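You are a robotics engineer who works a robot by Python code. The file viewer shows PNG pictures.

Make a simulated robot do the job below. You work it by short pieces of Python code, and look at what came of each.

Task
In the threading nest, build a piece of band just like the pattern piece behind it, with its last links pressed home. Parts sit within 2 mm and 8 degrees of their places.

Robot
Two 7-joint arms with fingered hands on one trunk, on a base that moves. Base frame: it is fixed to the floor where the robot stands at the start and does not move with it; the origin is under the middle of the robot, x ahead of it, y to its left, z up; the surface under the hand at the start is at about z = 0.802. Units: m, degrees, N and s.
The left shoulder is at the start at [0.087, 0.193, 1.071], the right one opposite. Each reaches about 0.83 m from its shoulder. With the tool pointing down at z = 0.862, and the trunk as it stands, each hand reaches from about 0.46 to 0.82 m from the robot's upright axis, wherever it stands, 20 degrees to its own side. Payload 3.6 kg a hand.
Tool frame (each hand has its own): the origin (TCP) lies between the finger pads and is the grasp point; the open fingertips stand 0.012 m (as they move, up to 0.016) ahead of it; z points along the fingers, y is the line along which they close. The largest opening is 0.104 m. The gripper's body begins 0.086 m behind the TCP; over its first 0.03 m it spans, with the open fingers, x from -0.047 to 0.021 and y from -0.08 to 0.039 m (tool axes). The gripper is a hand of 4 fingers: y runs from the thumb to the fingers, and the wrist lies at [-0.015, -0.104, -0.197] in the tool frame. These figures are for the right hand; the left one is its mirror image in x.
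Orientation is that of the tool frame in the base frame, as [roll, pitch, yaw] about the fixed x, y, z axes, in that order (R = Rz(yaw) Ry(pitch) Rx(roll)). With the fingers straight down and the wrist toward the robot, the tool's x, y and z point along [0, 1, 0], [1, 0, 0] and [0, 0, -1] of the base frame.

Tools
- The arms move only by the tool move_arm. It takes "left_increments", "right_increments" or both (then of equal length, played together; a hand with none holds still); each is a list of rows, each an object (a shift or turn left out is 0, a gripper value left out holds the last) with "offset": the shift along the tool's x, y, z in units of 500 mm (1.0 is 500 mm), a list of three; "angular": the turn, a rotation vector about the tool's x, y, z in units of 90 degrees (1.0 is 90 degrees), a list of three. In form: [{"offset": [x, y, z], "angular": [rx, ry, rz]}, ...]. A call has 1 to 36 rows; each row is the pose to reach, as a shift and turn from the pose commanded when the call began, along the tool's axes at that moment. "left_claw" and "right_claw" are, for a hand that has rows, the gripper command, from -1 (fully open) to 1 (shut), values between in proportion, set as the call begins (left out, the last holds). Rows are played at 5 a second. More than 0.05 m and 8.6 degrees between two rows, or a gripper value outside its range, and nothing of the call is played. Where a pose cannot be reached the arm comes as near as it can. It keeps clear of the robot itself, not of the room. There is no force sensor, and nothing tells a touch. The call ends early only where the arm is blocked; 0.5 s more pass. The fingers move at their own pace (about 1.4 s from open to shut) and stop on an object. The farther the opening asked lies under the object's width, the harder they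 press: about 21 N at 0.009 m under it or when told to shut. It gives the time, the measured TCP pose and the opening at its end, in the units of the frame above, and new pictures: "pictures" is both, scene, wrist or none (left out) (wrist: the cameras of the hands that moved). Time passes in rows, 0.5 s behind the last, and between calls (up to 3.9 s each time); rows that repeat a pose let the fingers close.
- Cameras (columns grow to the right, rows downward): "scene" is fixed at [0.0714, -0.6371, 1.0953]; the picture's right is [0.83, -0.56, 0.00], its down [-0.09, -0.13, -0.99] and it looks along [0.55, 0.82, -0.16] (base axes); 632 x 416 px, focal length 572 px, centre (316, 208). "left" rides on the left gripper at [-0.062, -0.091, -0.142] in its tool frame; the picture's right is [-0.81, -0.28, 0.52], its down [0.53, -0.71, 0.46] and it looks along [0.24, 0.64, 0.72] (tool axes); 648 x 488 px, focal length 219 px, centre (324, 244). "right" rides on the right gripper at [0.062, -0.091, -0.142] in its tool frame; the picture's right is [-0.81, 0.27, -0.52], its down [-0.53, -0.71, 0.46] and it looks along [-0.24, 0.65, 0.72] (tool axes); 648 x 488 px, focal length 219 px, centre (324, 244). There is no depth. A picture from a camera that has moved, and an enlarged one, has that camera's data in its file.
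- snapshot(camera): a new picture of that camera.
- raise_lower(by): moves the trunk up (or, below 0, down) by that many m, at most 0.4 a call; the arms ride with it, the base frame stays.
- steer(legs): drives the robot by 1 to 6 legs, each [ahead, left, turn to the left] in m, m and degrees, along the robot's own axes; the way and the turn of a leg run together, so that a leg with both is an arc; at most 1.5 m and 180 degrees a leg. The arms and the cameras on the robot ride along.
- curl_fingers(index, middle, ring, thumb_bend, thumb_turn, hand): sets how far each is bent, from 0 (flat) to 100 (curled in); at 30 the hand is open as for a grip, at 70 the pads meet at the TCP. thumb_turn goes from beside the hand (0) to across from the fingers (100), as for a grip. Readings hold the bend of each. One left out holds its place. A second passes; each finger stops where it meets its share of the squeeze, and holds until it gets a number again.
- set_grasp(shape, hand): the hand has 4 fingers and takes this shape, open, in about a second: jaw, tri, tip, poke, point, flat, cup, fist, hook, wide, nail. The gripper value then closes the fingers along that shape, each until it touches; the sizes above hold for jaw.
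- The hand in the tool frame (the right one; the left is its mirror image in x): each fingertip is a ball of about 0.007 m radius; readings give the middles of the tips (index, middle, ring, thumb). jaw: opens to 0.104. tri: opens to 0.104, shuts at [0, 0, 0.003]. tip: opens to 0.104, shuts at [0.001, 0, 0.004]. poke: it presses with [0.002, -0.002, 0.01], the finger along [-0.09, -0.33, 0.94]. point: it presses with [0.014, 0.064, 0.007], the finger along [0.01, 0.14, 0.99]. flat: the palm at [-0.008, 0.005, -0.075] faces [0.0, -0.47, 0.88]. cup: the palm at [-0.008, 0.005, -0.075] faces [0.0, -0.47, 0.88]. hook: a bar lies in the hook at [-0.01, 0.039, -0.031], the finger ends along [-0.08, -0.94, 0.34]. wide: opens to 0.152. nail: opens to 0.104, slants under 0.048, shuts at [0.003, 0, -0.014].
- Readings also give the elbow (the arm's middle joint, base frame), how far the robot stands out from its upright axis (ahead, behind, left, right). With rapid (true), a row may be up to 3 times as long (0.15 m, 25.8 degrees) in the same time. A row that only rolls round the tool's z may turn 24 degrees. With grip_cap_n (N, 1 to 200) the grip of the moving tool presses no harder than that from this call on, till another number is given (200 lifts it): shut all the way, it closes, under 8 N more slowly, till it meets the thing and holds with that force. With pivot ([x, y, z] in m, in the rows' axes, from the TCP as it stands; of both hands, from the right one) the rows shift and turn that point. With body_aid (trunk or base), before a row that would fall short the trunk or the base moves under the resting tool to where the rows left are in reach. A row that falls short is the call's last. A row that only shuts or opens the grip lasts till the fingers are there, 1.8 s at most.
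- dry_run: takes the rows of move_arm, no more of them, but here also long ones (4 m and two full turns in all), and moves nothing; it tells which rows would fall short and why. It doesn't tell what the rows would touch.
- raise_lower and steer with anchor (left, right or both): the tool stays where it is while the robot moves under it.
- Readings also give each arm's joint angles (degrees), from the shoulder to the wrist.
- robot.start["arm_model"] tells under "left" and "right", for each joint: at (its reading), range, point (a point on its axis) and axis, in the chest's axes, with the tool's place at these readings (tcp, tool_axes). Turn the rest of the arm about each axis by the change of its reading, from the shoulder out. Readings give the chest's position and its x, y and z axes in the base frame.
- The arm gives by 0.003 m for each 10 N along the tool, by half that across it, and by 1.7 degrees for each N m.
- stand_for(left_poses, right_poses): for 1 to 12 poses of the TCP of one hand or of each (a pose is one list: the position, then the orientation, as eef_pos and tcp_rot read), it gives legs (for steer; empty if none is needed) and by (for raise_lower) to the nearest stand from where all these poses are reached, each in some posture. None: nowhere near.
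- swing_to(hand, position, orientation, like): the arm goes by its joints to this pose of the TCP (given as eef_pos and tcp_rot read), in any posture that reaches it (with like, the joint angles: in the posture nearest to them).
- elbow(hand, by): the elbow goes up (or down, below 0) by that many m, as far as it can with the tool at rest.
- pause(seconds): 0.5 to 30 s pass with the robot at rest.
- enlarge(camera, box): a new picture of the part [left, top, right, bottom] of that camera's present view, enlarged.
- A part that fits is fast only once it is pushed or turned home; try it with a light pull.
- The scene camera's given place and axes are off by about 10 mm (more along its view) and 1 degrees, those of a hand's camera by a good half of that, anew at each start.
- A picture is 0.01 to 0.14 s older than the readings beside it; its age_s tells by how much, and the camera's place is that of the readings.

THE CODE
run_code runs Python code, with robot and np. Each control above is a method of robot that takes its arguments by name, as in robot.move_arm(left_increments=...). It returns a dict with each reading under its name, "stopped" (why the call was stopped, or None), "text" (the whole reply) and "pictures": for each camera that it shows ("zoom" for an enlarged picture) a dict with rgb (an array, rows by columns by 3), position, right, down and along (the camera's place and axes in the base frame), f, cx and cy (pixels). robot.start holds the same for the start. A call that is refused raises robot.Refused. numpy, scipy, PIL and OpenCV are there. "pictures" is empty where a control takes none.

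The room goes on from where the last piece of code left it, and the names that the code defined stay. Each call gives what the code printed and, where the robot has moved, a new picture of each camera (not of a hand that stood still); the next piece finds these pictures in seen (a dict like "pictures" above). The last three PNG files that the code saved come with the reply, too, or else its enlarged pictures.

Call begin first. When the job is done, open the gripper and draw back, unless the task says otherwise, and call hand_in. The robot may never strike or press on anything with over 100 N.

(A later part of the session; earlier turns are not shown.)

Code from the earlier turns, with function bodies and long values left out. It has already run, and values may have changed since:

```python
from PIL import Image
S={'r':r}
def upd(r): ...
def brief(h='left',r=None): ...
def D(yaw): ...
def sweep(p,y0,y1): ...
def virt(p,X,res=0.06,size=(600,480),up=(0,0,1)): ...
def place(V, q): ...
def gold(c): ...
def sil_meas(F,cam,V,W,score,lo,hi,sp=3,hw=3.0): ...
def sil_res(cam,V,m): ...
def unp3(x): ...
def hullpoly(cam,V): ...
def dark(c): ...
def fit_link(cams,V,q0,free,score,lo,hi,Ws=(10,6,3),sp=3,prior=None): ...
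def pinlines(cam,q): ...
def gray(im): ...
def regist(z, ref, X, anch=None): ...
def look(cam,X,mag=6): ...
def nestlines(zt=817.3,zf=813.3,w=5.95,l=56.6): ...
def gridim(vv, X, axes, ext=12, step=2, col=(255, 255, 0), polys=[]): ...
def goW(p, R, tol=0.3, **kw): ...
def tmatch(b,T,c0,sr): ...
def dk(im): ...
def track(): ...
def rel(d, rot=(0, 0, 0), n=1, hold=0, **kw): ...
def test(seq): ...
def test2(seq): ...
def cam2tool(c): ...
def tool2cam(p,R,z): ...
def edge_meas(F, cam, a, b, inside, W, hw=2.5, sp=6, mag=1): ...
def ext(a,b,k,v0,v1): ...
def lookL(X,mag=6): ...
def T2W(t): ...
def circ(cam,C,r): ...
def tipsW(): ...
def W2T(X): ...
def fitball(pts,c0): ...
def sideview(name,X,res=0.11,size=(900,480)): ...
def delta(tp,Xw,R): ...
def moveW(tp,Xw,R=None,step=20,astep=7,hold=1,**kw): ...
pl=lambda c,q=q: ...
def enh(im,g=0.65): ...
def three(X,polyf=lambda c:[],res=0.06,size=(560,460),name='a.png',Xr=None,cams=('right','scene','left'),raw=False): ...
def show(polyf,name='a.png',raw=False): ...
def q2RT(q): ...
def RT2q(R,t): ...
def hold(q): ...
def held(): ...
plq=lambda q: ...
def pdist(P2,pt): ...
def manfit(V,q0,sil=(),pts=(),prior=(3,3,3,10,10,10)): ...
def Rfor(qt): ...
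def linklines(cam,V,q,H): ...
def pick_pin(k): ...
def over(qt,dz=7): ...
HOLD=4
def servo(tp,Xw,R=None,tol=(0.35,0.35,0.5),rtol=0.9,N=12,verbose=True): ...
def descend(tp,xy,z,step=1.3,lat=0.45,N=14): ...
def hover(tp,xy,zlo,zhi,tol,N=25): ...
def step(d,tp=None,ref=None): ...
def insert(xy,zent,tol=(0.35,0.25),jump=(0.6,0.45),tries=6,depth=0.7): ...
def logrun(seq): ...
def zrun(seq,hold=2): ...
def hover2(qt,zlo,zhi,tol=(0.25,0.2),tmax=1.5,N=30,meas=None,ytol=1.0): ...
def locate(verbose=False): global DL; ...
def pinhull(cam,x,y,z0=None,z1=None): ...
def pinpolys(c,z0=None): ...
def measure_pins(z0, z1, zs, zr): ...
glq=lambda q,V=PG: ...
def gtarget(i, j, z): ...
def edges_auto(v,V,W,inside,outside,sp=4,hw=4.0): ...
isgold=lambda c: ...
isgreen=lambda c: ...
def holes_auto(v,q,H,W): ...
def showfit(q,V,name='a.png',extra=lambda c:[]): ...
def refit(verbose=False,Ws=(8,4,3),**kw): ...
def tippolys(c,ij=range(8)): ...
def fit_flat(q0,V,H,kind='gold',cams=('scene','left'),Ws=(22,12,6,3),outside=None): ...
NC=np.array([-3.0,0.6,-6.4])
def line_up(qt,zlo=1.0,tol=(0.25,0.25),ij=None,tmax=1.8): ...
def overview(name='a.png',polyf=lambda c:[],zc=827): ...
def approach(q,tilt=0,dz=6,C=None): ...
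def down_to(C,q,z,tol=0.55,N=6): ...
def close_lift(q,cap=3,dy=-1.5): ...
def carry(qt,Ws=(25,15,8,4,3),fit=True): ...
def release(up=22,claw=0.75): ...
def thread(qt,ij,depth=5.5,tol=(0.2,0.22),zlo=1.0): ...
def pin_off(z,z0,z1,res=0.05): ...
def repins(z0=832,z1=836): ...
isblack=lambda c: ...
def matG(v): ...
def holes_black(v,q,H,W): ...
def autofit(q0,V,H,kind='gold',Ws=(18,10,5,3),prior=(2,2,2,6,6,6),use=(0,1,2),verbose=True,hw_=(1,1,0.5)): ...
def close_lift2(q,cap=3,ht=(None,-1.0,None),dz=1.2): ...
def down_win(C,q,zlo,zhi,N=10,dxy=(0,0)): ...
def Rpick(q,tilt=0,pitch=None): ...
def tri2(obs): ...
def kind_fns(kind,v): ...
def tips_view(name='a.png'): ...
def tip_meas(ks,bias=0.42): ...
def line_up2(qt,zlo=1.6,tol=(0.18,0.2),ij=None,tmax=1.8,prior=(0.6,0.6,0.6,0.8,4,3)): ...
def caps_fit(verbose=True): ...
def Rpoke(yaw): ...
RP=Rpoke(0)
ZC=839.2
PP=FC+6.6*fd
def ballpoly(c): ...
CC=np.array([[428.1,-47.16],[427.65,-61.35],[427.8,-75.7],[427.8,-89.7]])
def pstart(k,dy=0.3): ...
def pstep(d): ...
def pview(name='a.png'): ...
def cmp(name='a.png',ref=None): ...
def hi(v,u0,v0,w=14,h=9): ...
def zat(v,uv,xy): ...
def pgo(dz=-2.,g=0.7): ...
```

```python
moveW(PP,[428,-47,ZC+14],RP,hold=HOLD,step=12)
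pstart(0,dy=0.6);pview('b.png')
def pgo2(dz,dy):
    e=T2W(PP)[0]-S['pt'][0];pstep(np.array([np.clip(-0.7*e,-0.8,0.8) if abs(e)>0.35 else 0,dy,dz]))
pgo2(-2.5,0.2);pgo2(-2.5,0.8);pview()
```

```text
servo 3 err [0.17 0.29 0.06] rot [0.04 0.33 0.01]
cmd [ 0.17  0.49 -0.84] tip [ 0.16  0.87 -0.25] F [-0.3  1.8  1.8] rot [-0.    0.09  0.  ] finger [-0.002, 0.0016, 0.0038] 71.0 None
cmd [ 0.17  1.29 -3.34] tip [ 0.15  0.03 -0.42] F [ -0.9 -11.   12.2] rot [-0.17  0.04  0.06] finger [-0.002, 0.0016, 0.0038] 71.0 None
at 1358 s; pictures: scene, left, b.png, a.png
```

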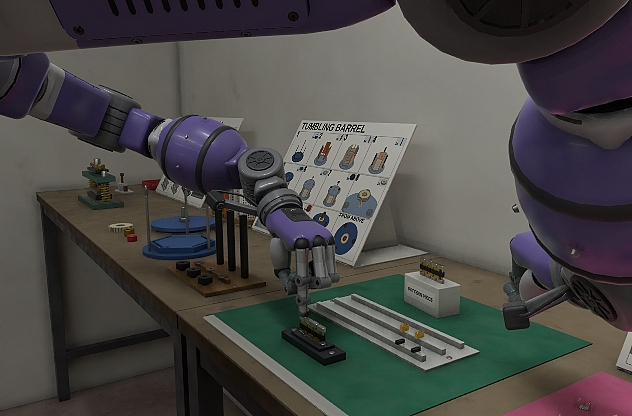

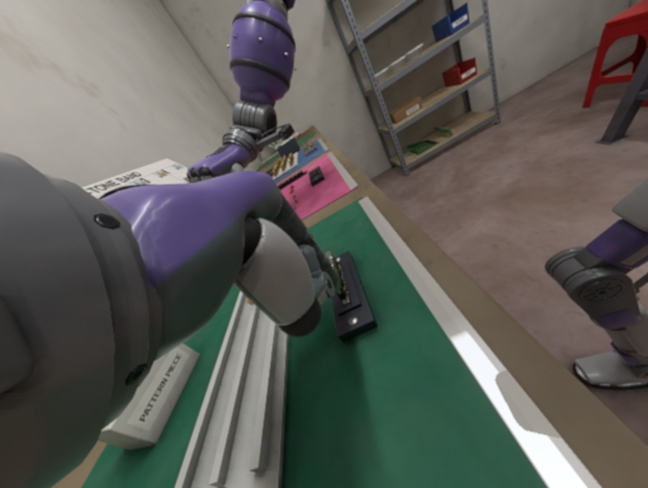

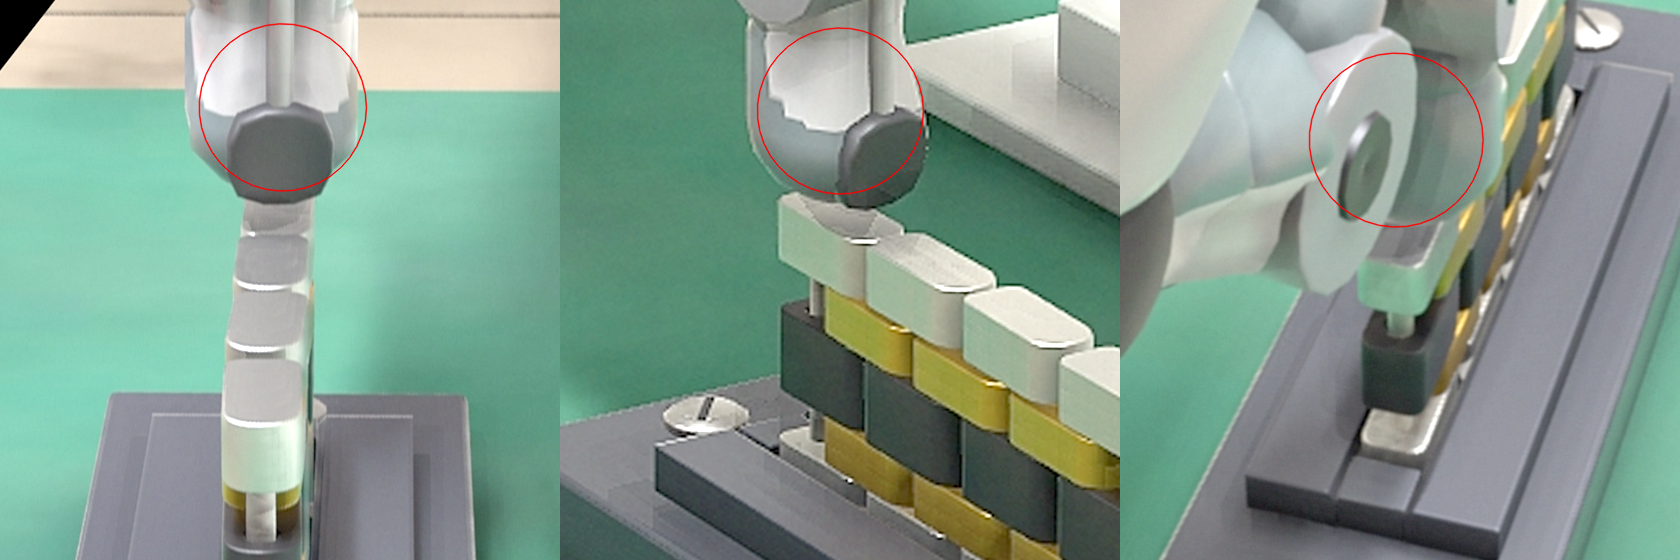

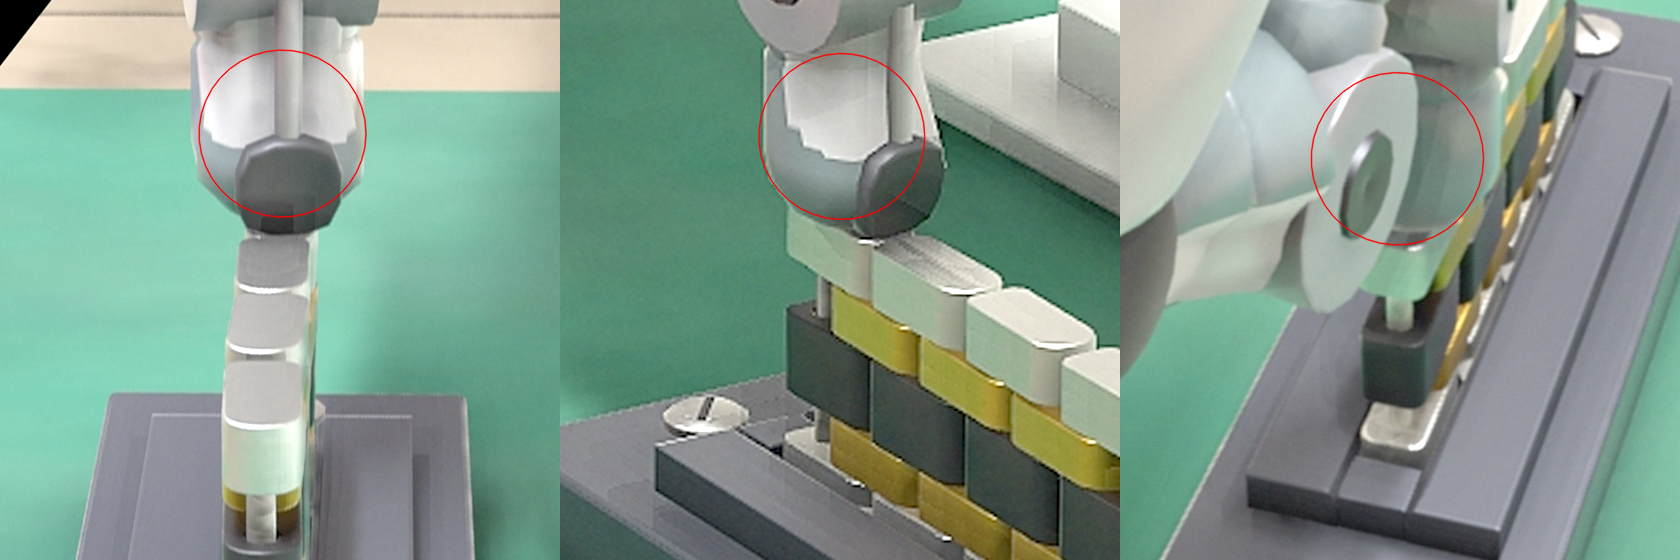

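```python
pgo2(-1.8,0.8);pgo2(-1.8,0.5);pview('b.png')
pstep(np.array([0,-1.0,3.5]));pstep(np.array([0,-1.0,3.5]));rel((0,0,14),n=2,hold=HOLD);locate();cmp()
```

```text
cmd [ 0.17  2.09 -5.14] tip [ 0.86  1.32 -0.34] F [  3.2 -10.   18.5] rot [-0.31  0.18  0.04] finger [-0.002, 0.0016, 0.0038] 71.0 None
cmd [-0.43  2.59 -6.94] tip [ 0.65  1.5  -1.01] F [  5.4 -13.2  23. ] rot [-0.36  0.14  0.06] finger [-0.002, 0.0016, 0.0038] 71.0 None
cmd [-0.43  1.59 -3.44] tip [ 0.48  1.42 -0.2 ] F [ 5.1 -4.5 12. ] rot [-0.16  0.21  0.04] finger [-0.0019, 0.0004, 0.0028] 71.0 None
cmd [-0.43  0.59  0.06] tip [0.4  1.44 1.1 ] F [5.1 4.2 2.7] rot [0.   0.07 0.03] finger [-0.0019, 0.0004, 0.0028] 71.0 None
at 1364 s; pictures: scene, left, b.png, a.png
```

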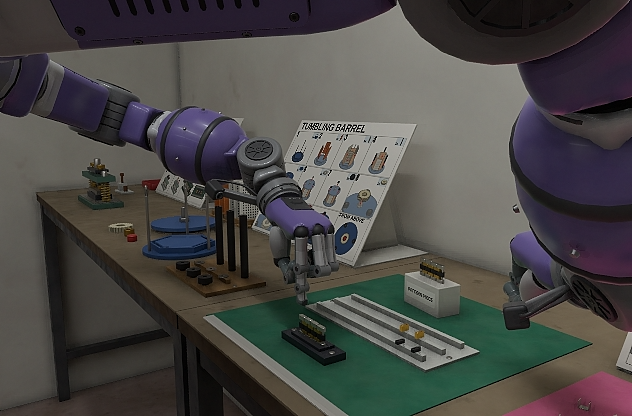

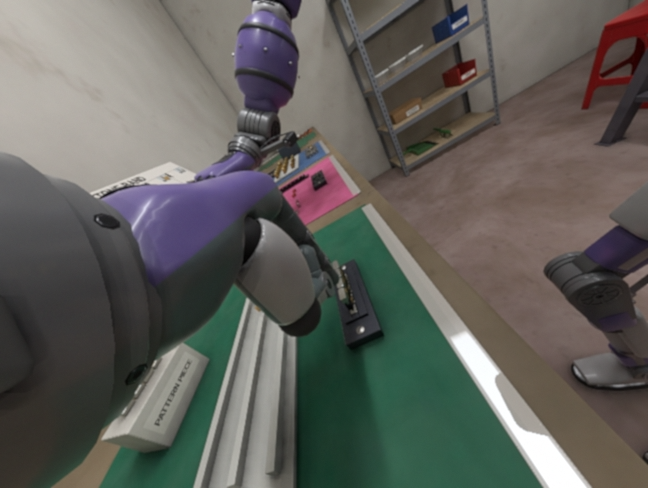

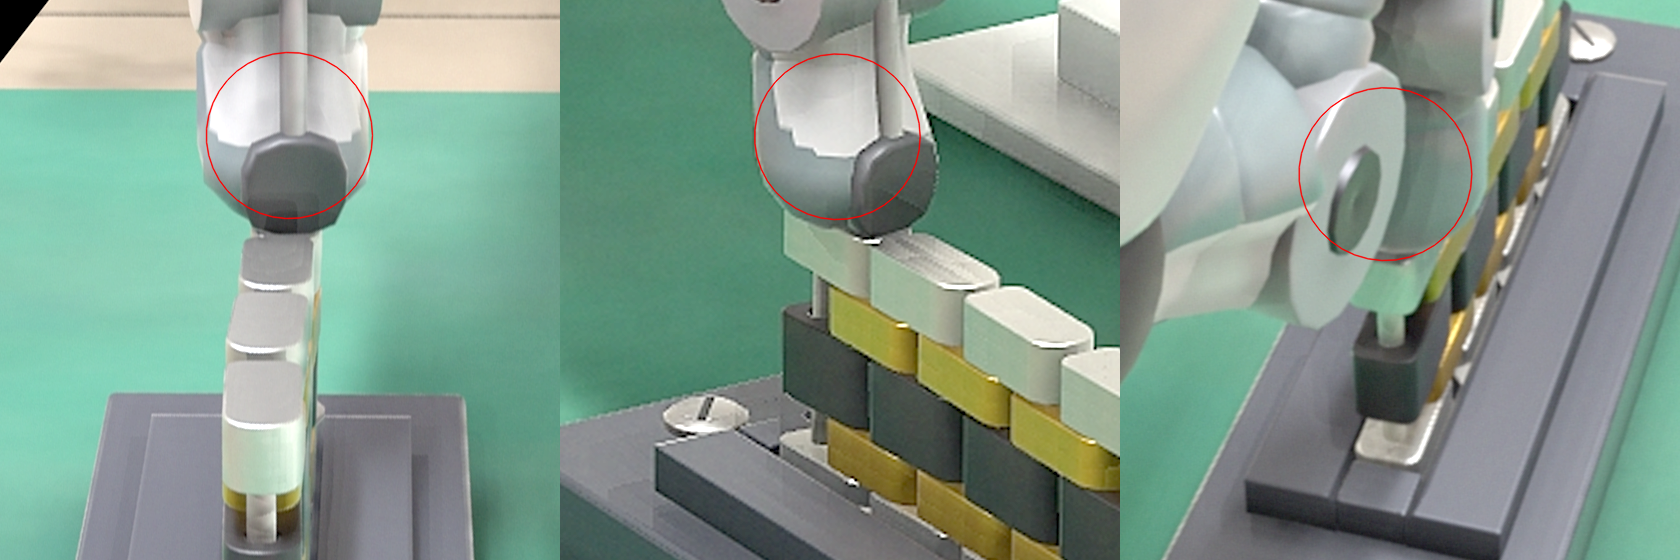

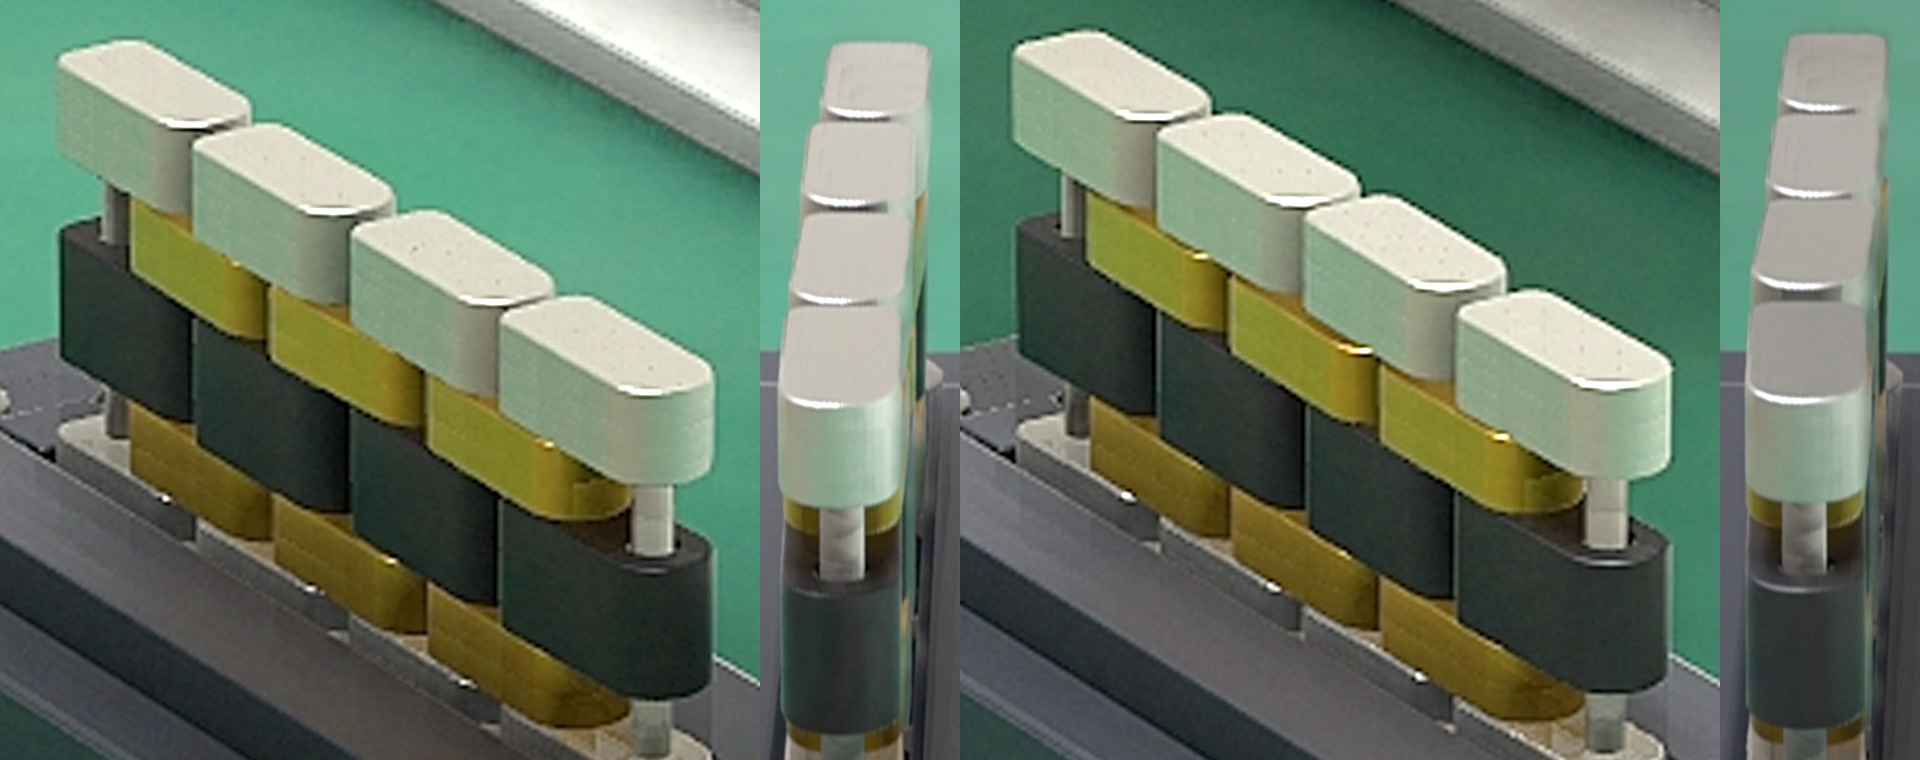

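```python
moveW(PP,[428,-87,ZC+14],RP,hold=HOLD,step=12)
pstart(3,dy=2.3);pview('b.png')
pgo2(-2.5,0.2);pgo2(-2.5,0.9);pview()
```

```text
servo 1 err [-0.02 -0.24  0.59] rot [-0.18 -0.13  0.05]
cmd [-0.02 -0.04 -0.31] tip [0.57 1.38 0.16] F [3.7 8.3 0.1] rot [-0.09  0.   -0.04] finger [-0.0032, 0.0005, 0.0029] 71.0 None
cmd [-0.43  0.86 -2.81] tip [-0.1   1.25 -0.76] F [1.5 0.2 7.2] rot [-0.18 -0.01 -0.01] finger [-0.0027, 0.0009, 0.0027] 71.0 None
at 1370 s; pictures: scene, left, b.png, a.png
```

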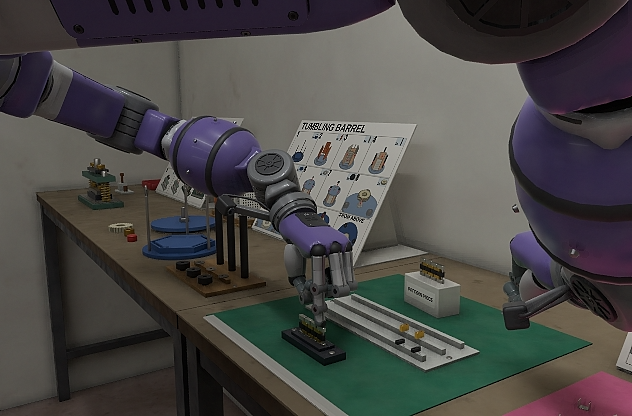

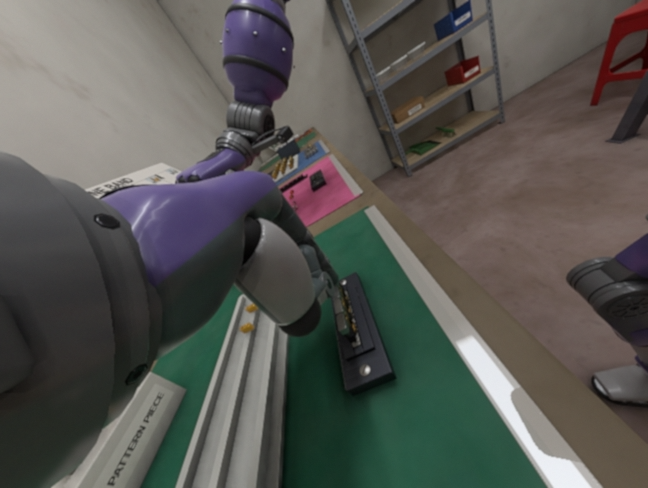

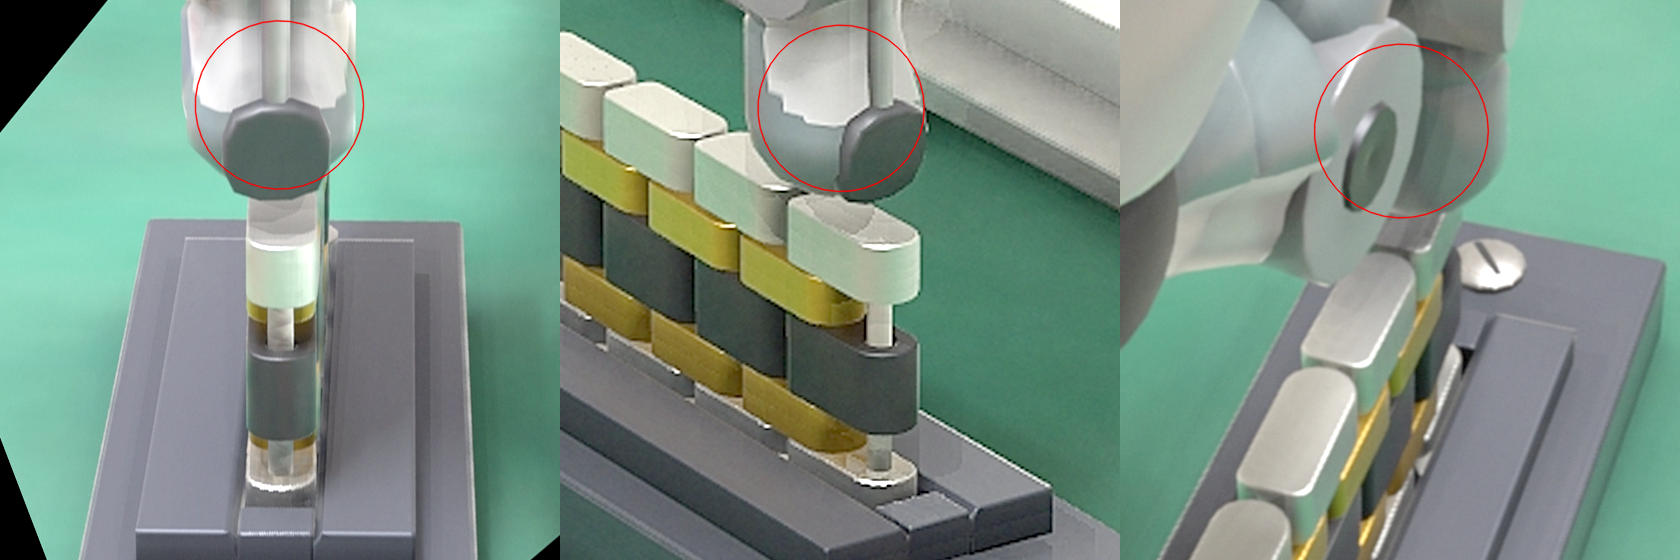

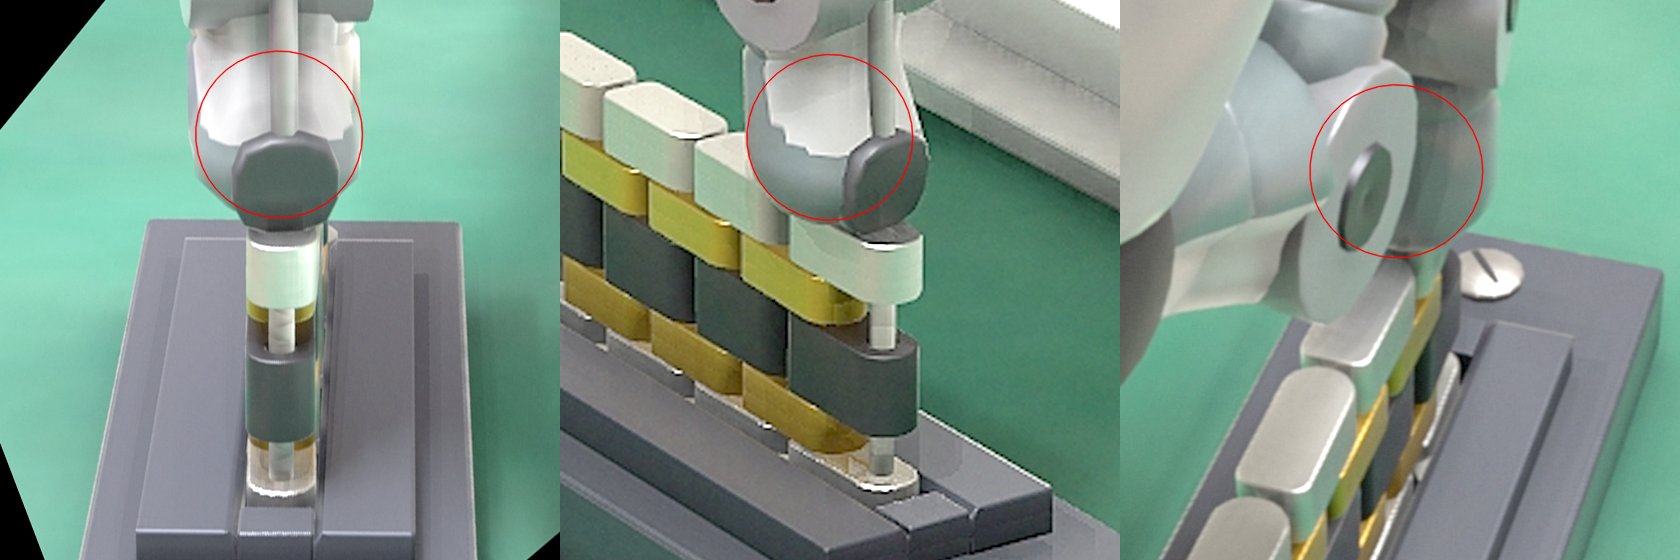

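```python
pgo2(-2.1,0.4);pgo2(-2.1,0.4);pview('b.png')
pstep(np.array([0,-0.8,3.5]));pstep(np.array([0,-0.8,3.5]));rel((0,0,14),n=2,hold=HOLD);locate();cmp()
```

```text
cmd [-0.43  1.26 -4.91] tip [ 0.52  1.74 -0.99] F [ 5.1 -1.2 13.9] rot [-0.34  0.02 -0.03] finger [-0.0027, 0.0009, 0.0027] 70.0 None
cmd [-0.79  1.66 -7.01] tip [-0.04  0.88 -1.31] F [  3.5 -11.   21.9] rot [-0.11 -0.1  -0.48] finger [-0.0027, 0.0009, 0.0027] 71.0 None
cmd [-0.79  0.86 -3.51] tip [ 0.49  2.05 -0.72] F [7.5 4.4 8.8] rot [ 0.05  0.04 -0.48] finger [-0.0017, 0.0005, 0.0029] 71.0 None
cmd [-0.79  0.06 -0.01] tip [0.68 1.93 0.24] F [ 9.5 11.4 -1.4] rot [ 0.32  0.1  -0.48] finger [-0.0017, 0.0005, 0.0029] 71.0 None
at 1377 s; pictures: scene, left, b.png, a.png
```

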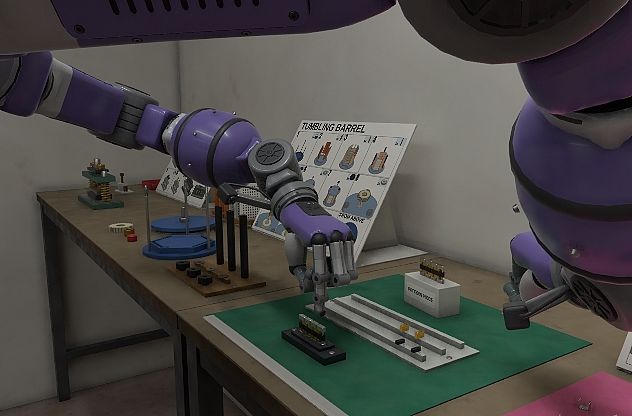

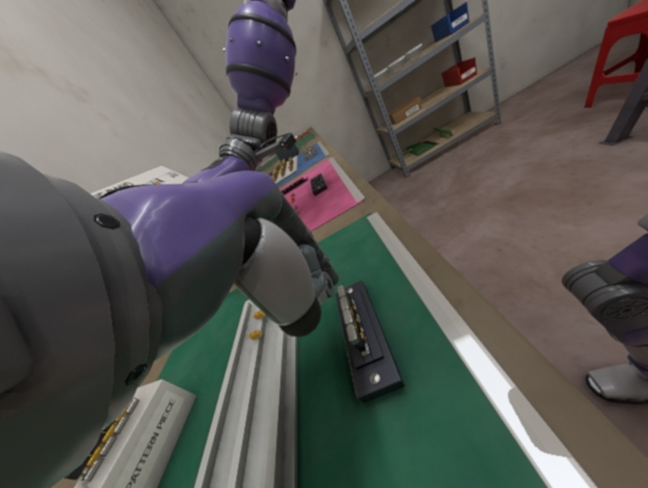

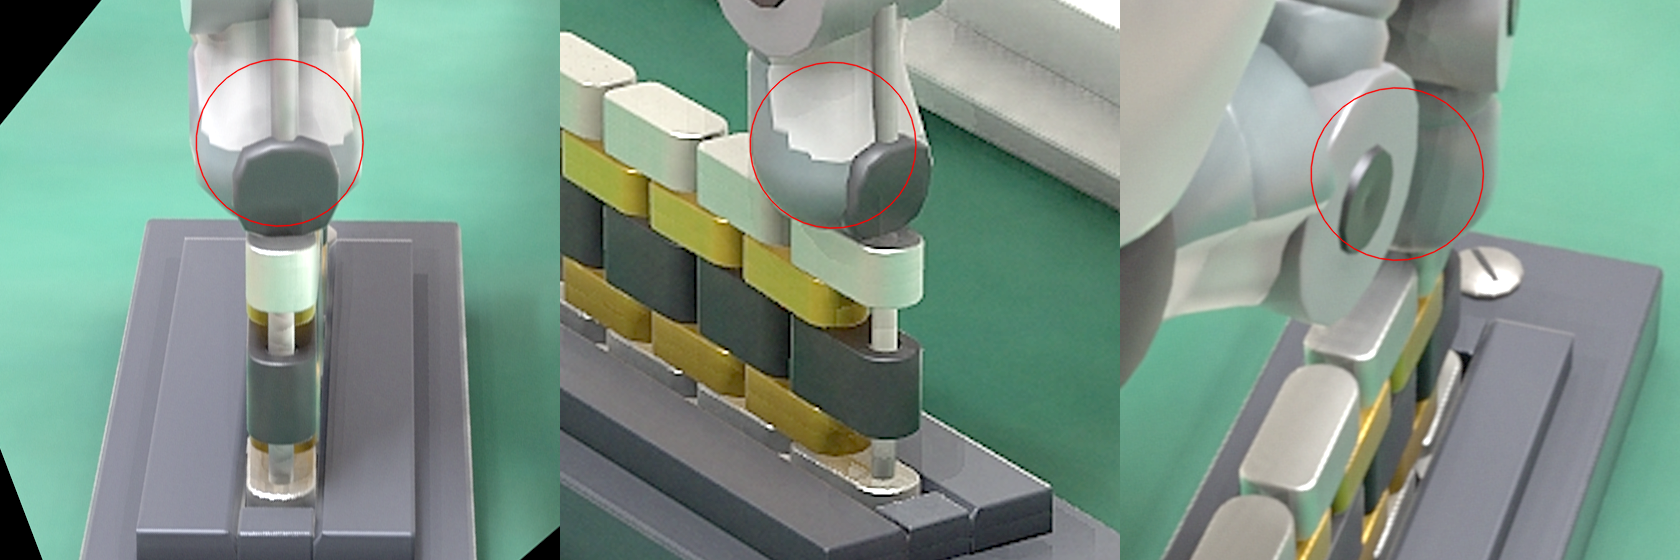

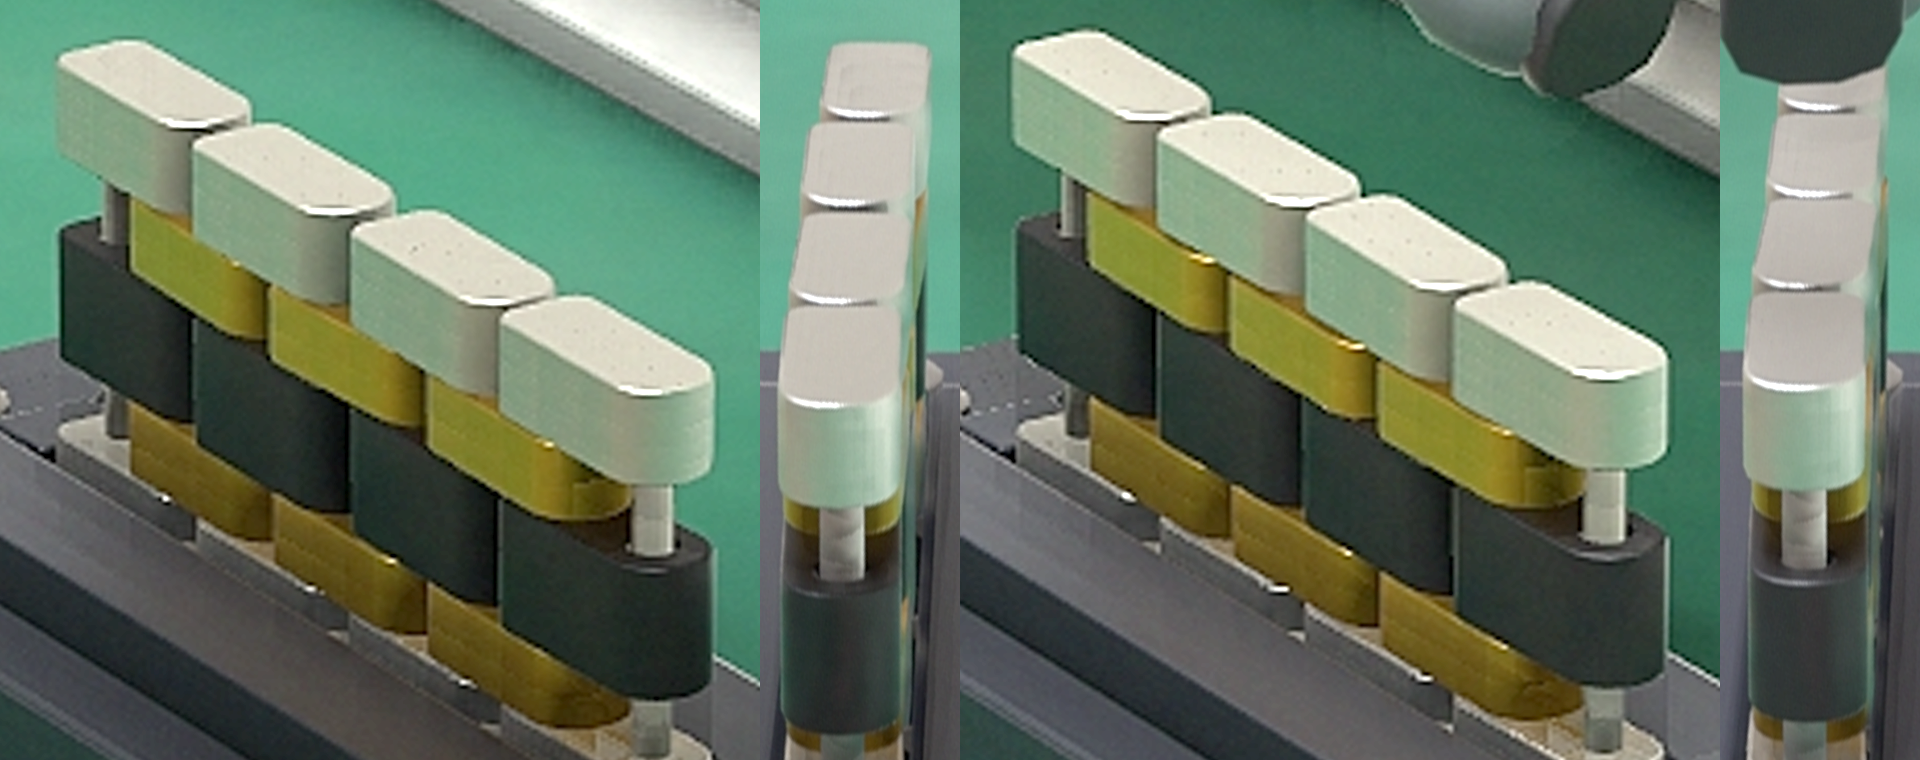

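```python
moveW(PP,[440,-85,885],RP,hold=0,step=12)
moveW(NC,[465,-105,905],D(-88),hold=HOLD);overview('c.png')
X=np.array([428,-68.3,827])*1e-3;vr=virt(S['ov'][0],X,0.07,(260,600));vq=virt(S['ov'][1],X,0.07,(640,600))
for v,p1,p2 in((vr,(108,262),(104,567)),(vq,(504,257),(507,542))):
    h1,h2=hi(v,*p1),hi(v,*p2);print('mine',h1,h2,zat(v,h1,(427.3,-95.3))-zat(v,h2,(427.3,-95.3)))
# heights of all four cap highlights from the scene camera
for k,(u,v_) in enumerate([(178,70),(283,130),(395,193),(504,257)]):
    h=hi(vq,u,v_);print(k,h,round(zat(vq,h,(427.0,CC[k,1]-6.0)),2))
```

```text
mine [105.61 264.84] [104.19 566.16] 20.81919819038785
mine [506.83 256.82] [509.41 541.1 ] 20.900471235372606
0 [182.33  71.88] 839.41
1 [286.85 133.3 ] 839.36
2 [395.92 193.83] 839.53
3 [506.83 256.82] 839.59
at 1382 s; pictures: scene, left, c.png
```

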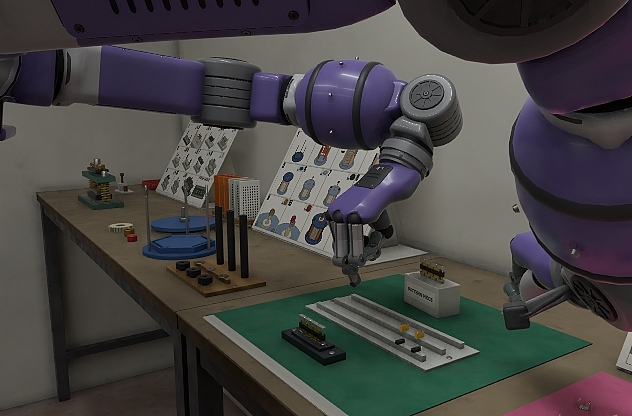

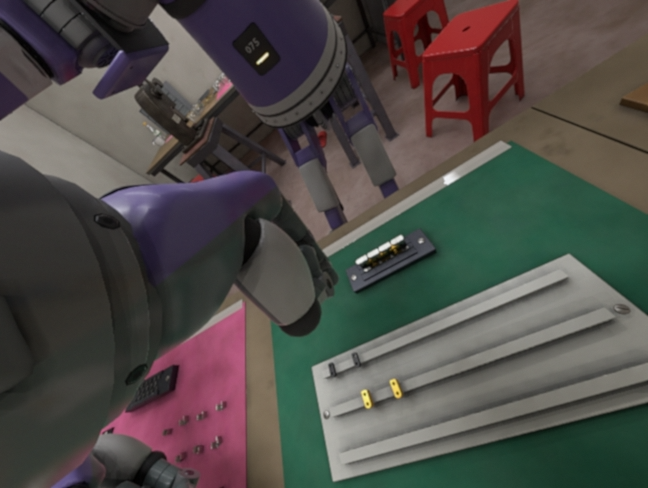

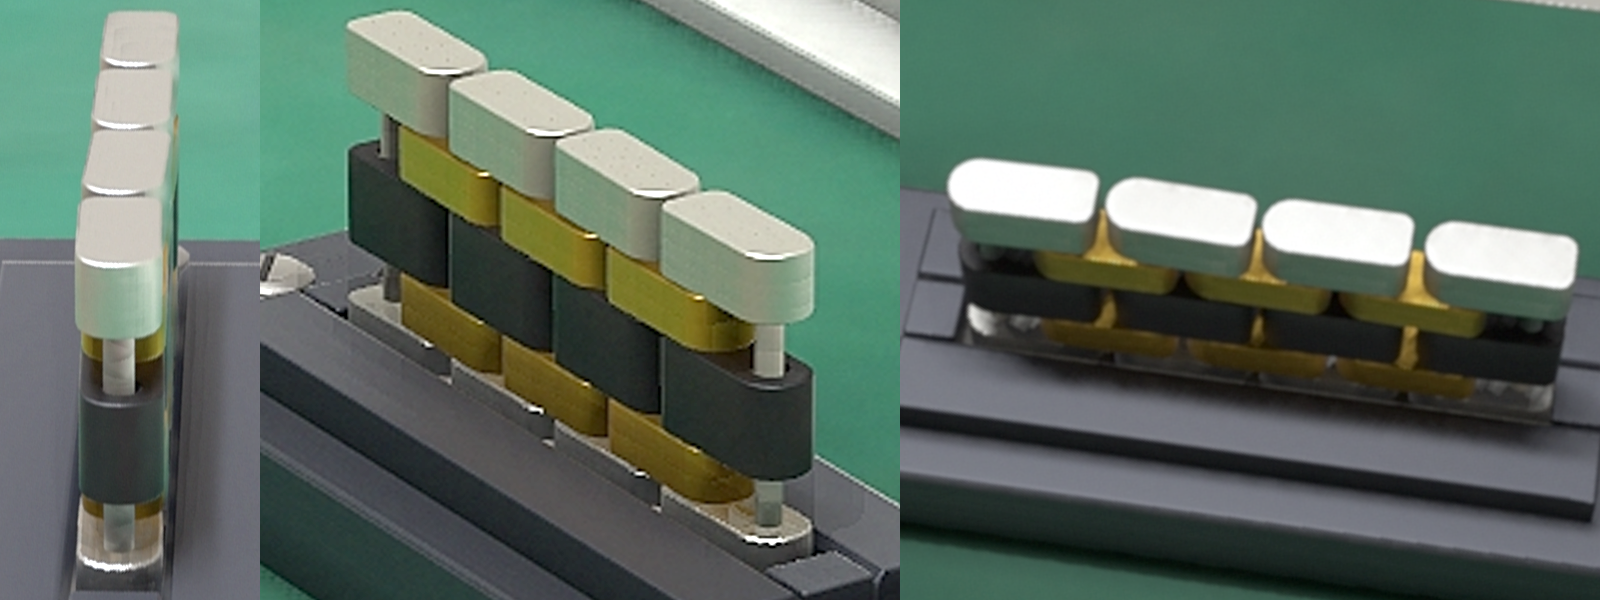

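```python
r=upd(robot.set_grasp(shape='nail',hand='left'));rel((0,0,0),claw=0.75,hold=14,cap=2.5);locate();brief()
HT=np.array([-3.0,-1.2,-4.2])   # bottom centre of a pinched cap, tool frame
def pull_start(k):
    S['pc']=np.r_[CC[k],834.5];Rg=D(-87.5)
    moveW(HT,S['pc']+[0,0,22],Rg,hold=1,step=15);moveW(HT,S['pc']+[0,0,7],Rg,hold=HOLD,step=8)
    servo(HT,S['pc']+[0,0,0],Rg,tol=(0.5,0.9,0.55))
def pv(name): three(S['pc']+[0,0,-7],lambda c:[],res=0.07,size=(560,520),cams=('right','scene'),name=name)
pull_start(3);pv('a.png')
```

```text
left t 1387.6 pos [0.4638, -0.1098, 0.8975] rot [179.8, -0.3, -87.8] w 0.0145 tips [-0.0033, 0.0142, -0.0135] [-0.002, -0.0155, -0.0149] stop None
servo 2 err [-0.08  0.78 -0.5 ] rot [-0.07  0.21 -0.23]
at 1393 s; pictures: scene, left, a.png
```

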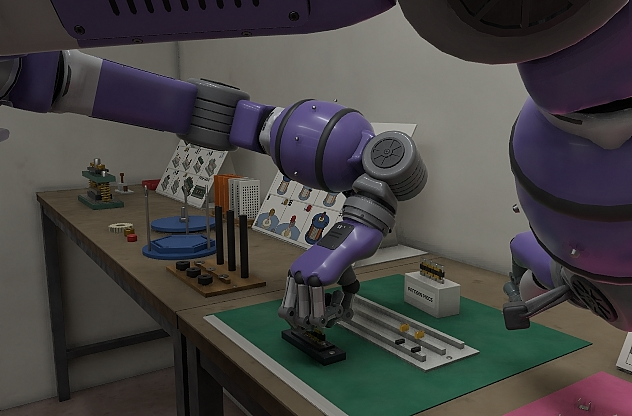

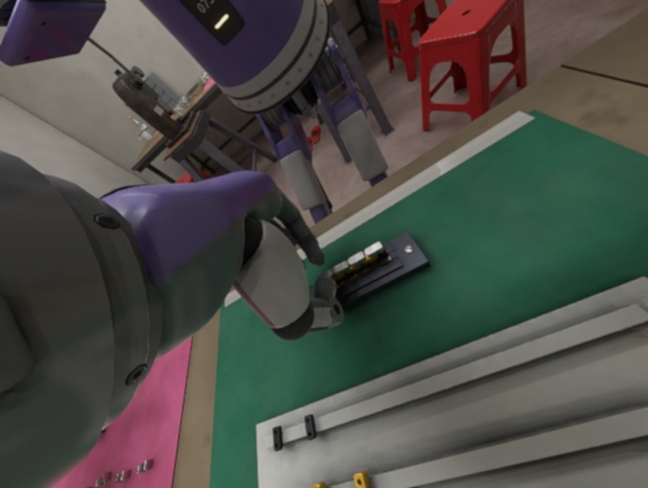

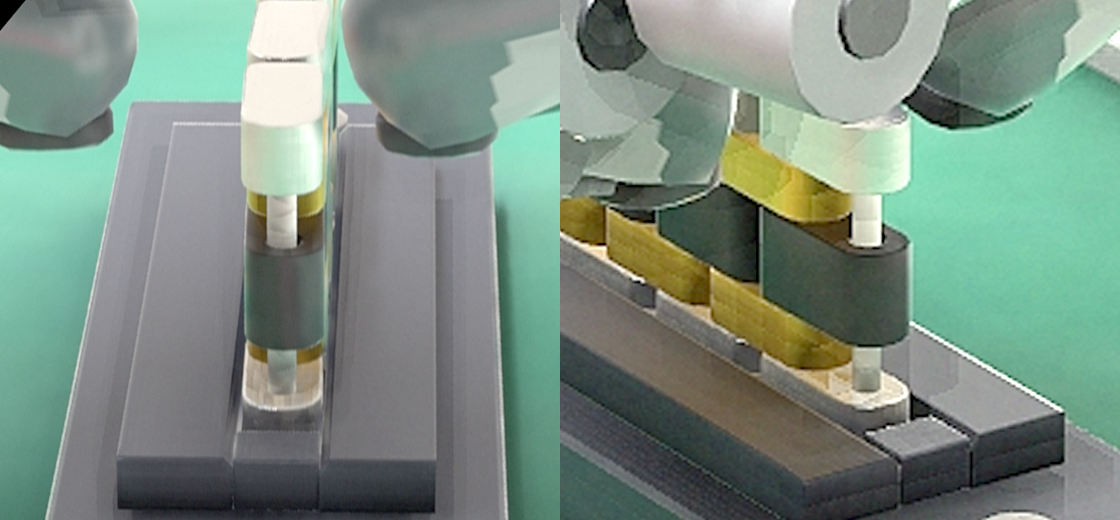

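```python
def pull(name='a.png'):
    ims=[]
    def grab():
        three(S['pc']+[0,0,-7],res=0.07,size=(420,520),cams=('right','scene'),name=None);ims.append(np.vstack([enh(v['rgb'],0.85) for v in S['vs']]))
    grab();rel((0,0,0),claw=1,hold=10,cap=2.5);locate();z0=S['pw'].copy();grab()
    rel((0,0,1.8),hold=HOLD);locate();dz=S['pw']-z0;grab()
    rel((0,0,-dz[2]),hold=HOLD);rel((0,0,0),claw=0.75,hold=8);locate();grab();print('lift',np.round(dz,2))
    Image.fromarray(np.hstack(ims)).save(name)
pull()
```

```text
lift [0.   0.15 0.99]
at 1401 s; pictures: scene, a.png
```

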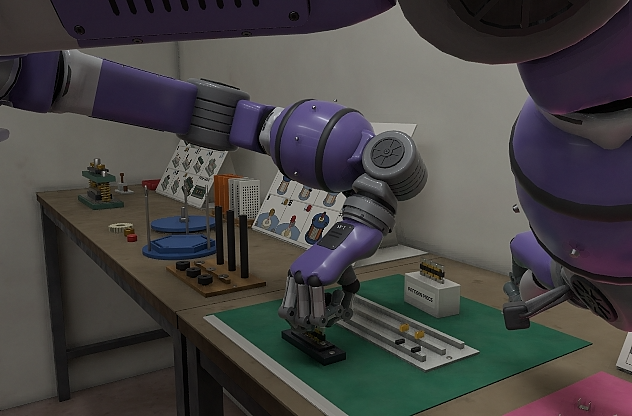

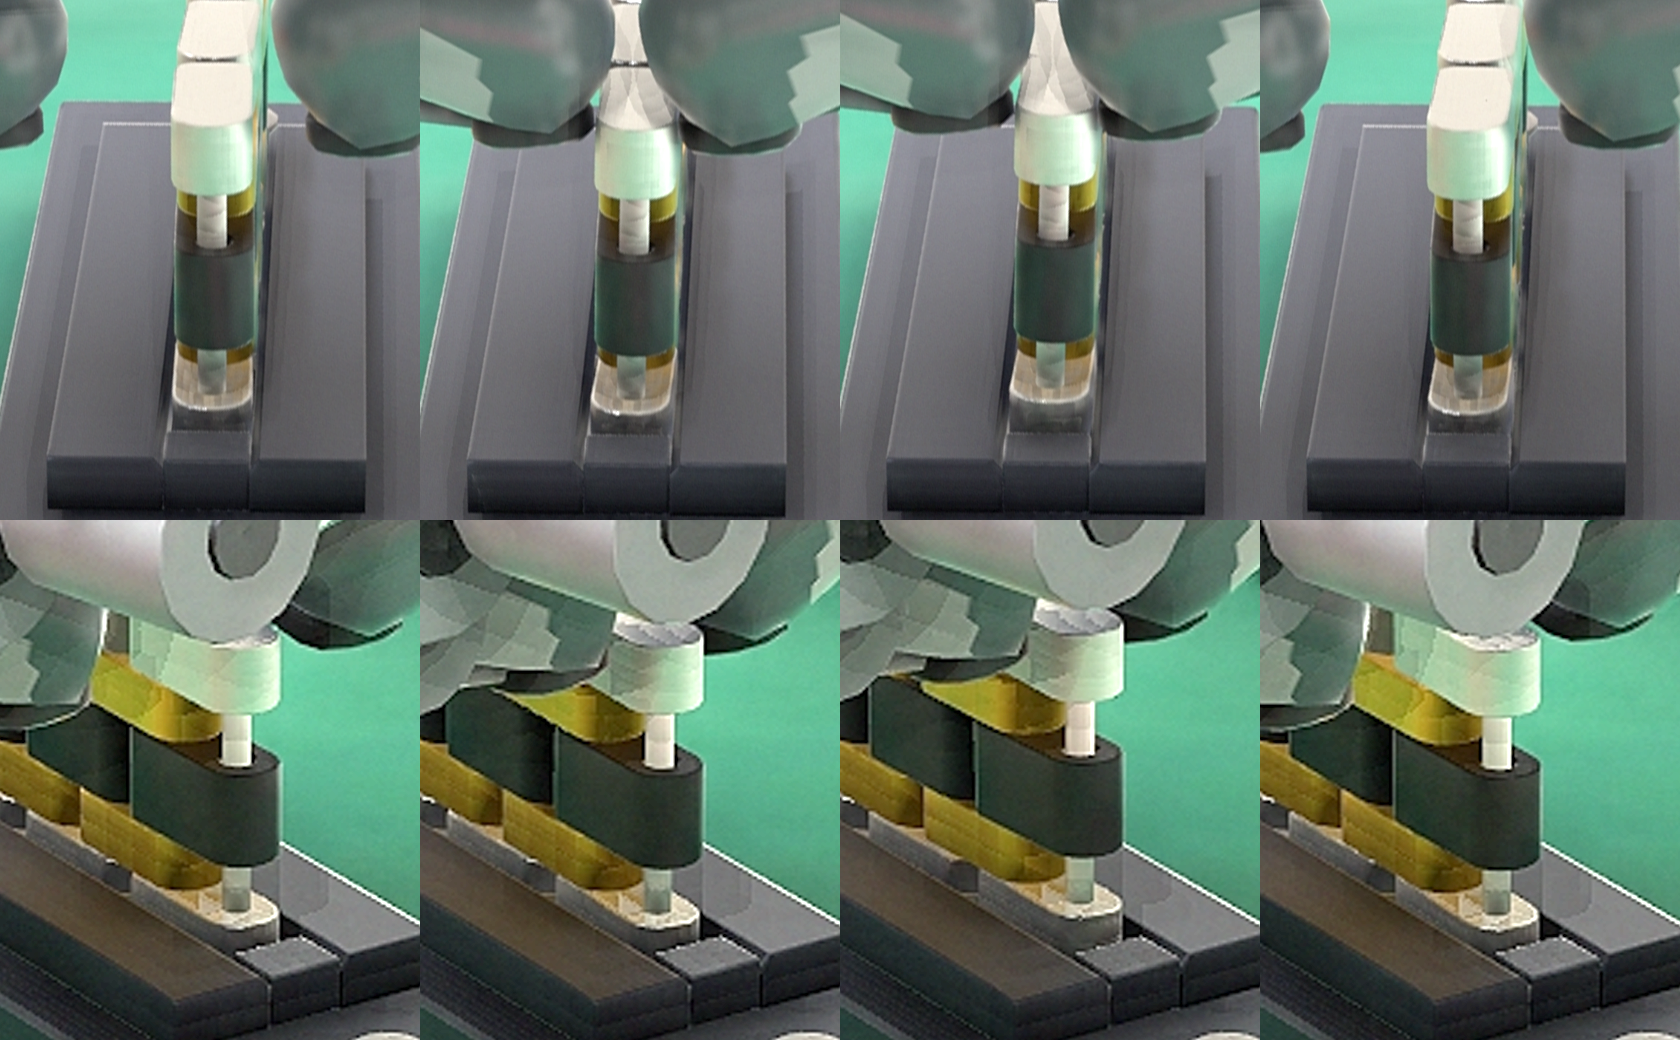

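```python
rows=[]
for k in(2,1,0):
    rel((0,0,10),n=2,hold=0);locate()
    S['pc']=np.r_[CC[k],834.5];Rg=D(-87.5)
    moveW(HT,S['pc']+[0,0,7],Rg,hold=HOLD,step=8);servo(HT,S['pc'],Rg,tol=(0.5,0.9,0.55))
    ims=[]
    def grab():
        three(S['pc']+[0,0,-9],res=0.06,size=(480,480),cams=('scene',),name=None);im=enh(S['vs'][0]['rgb'],0.7).copy()
        for v_ in range(20,480,60):im[v_,::6]=(255,0,0)
        ims.append(im)
    rel((0,0,0),claw=1,hold=10,cap=2.5);locate();z0=S['pw'].copy();grab()
    rel((0,0,1.8),hold=HOLD);locate();dz=S['pw']-z0;grab()
    rel((0,0,-dz[2]),hold=HOLD);rel((0,0,0),claw=0.75,hold=8);locate();grab();print(k,'lift',np.round(dz,2))
    rows.append(np.hstack(ims))
Image.fromarray(np.vstack(rows)).save('a.png')
rel((0,0,22),n=4,hold=1);locate();moveW(NC,[440,-105,880],D(-88),hold=HOLD);overview('c.png')
```

```text
servo 7 err [-0.36  0.12 -0.5 ] rot [-0.22 -0.28  0.26]
2 lift [0.6  0.81 1.7 ]
servo 2 err [-0.32 -0.09 -0.26] rot [ 0.36 -0.14 -0.21]
1 lift [0.02 0.   0.87]
servo 2 err [0.12 0.08 0.2 ] rot [-0.19  0.17  0.29]
0 lift [-0.03  0.01  0.91]
at 1447 s; pictures: scene, left, a.png, c.png
```

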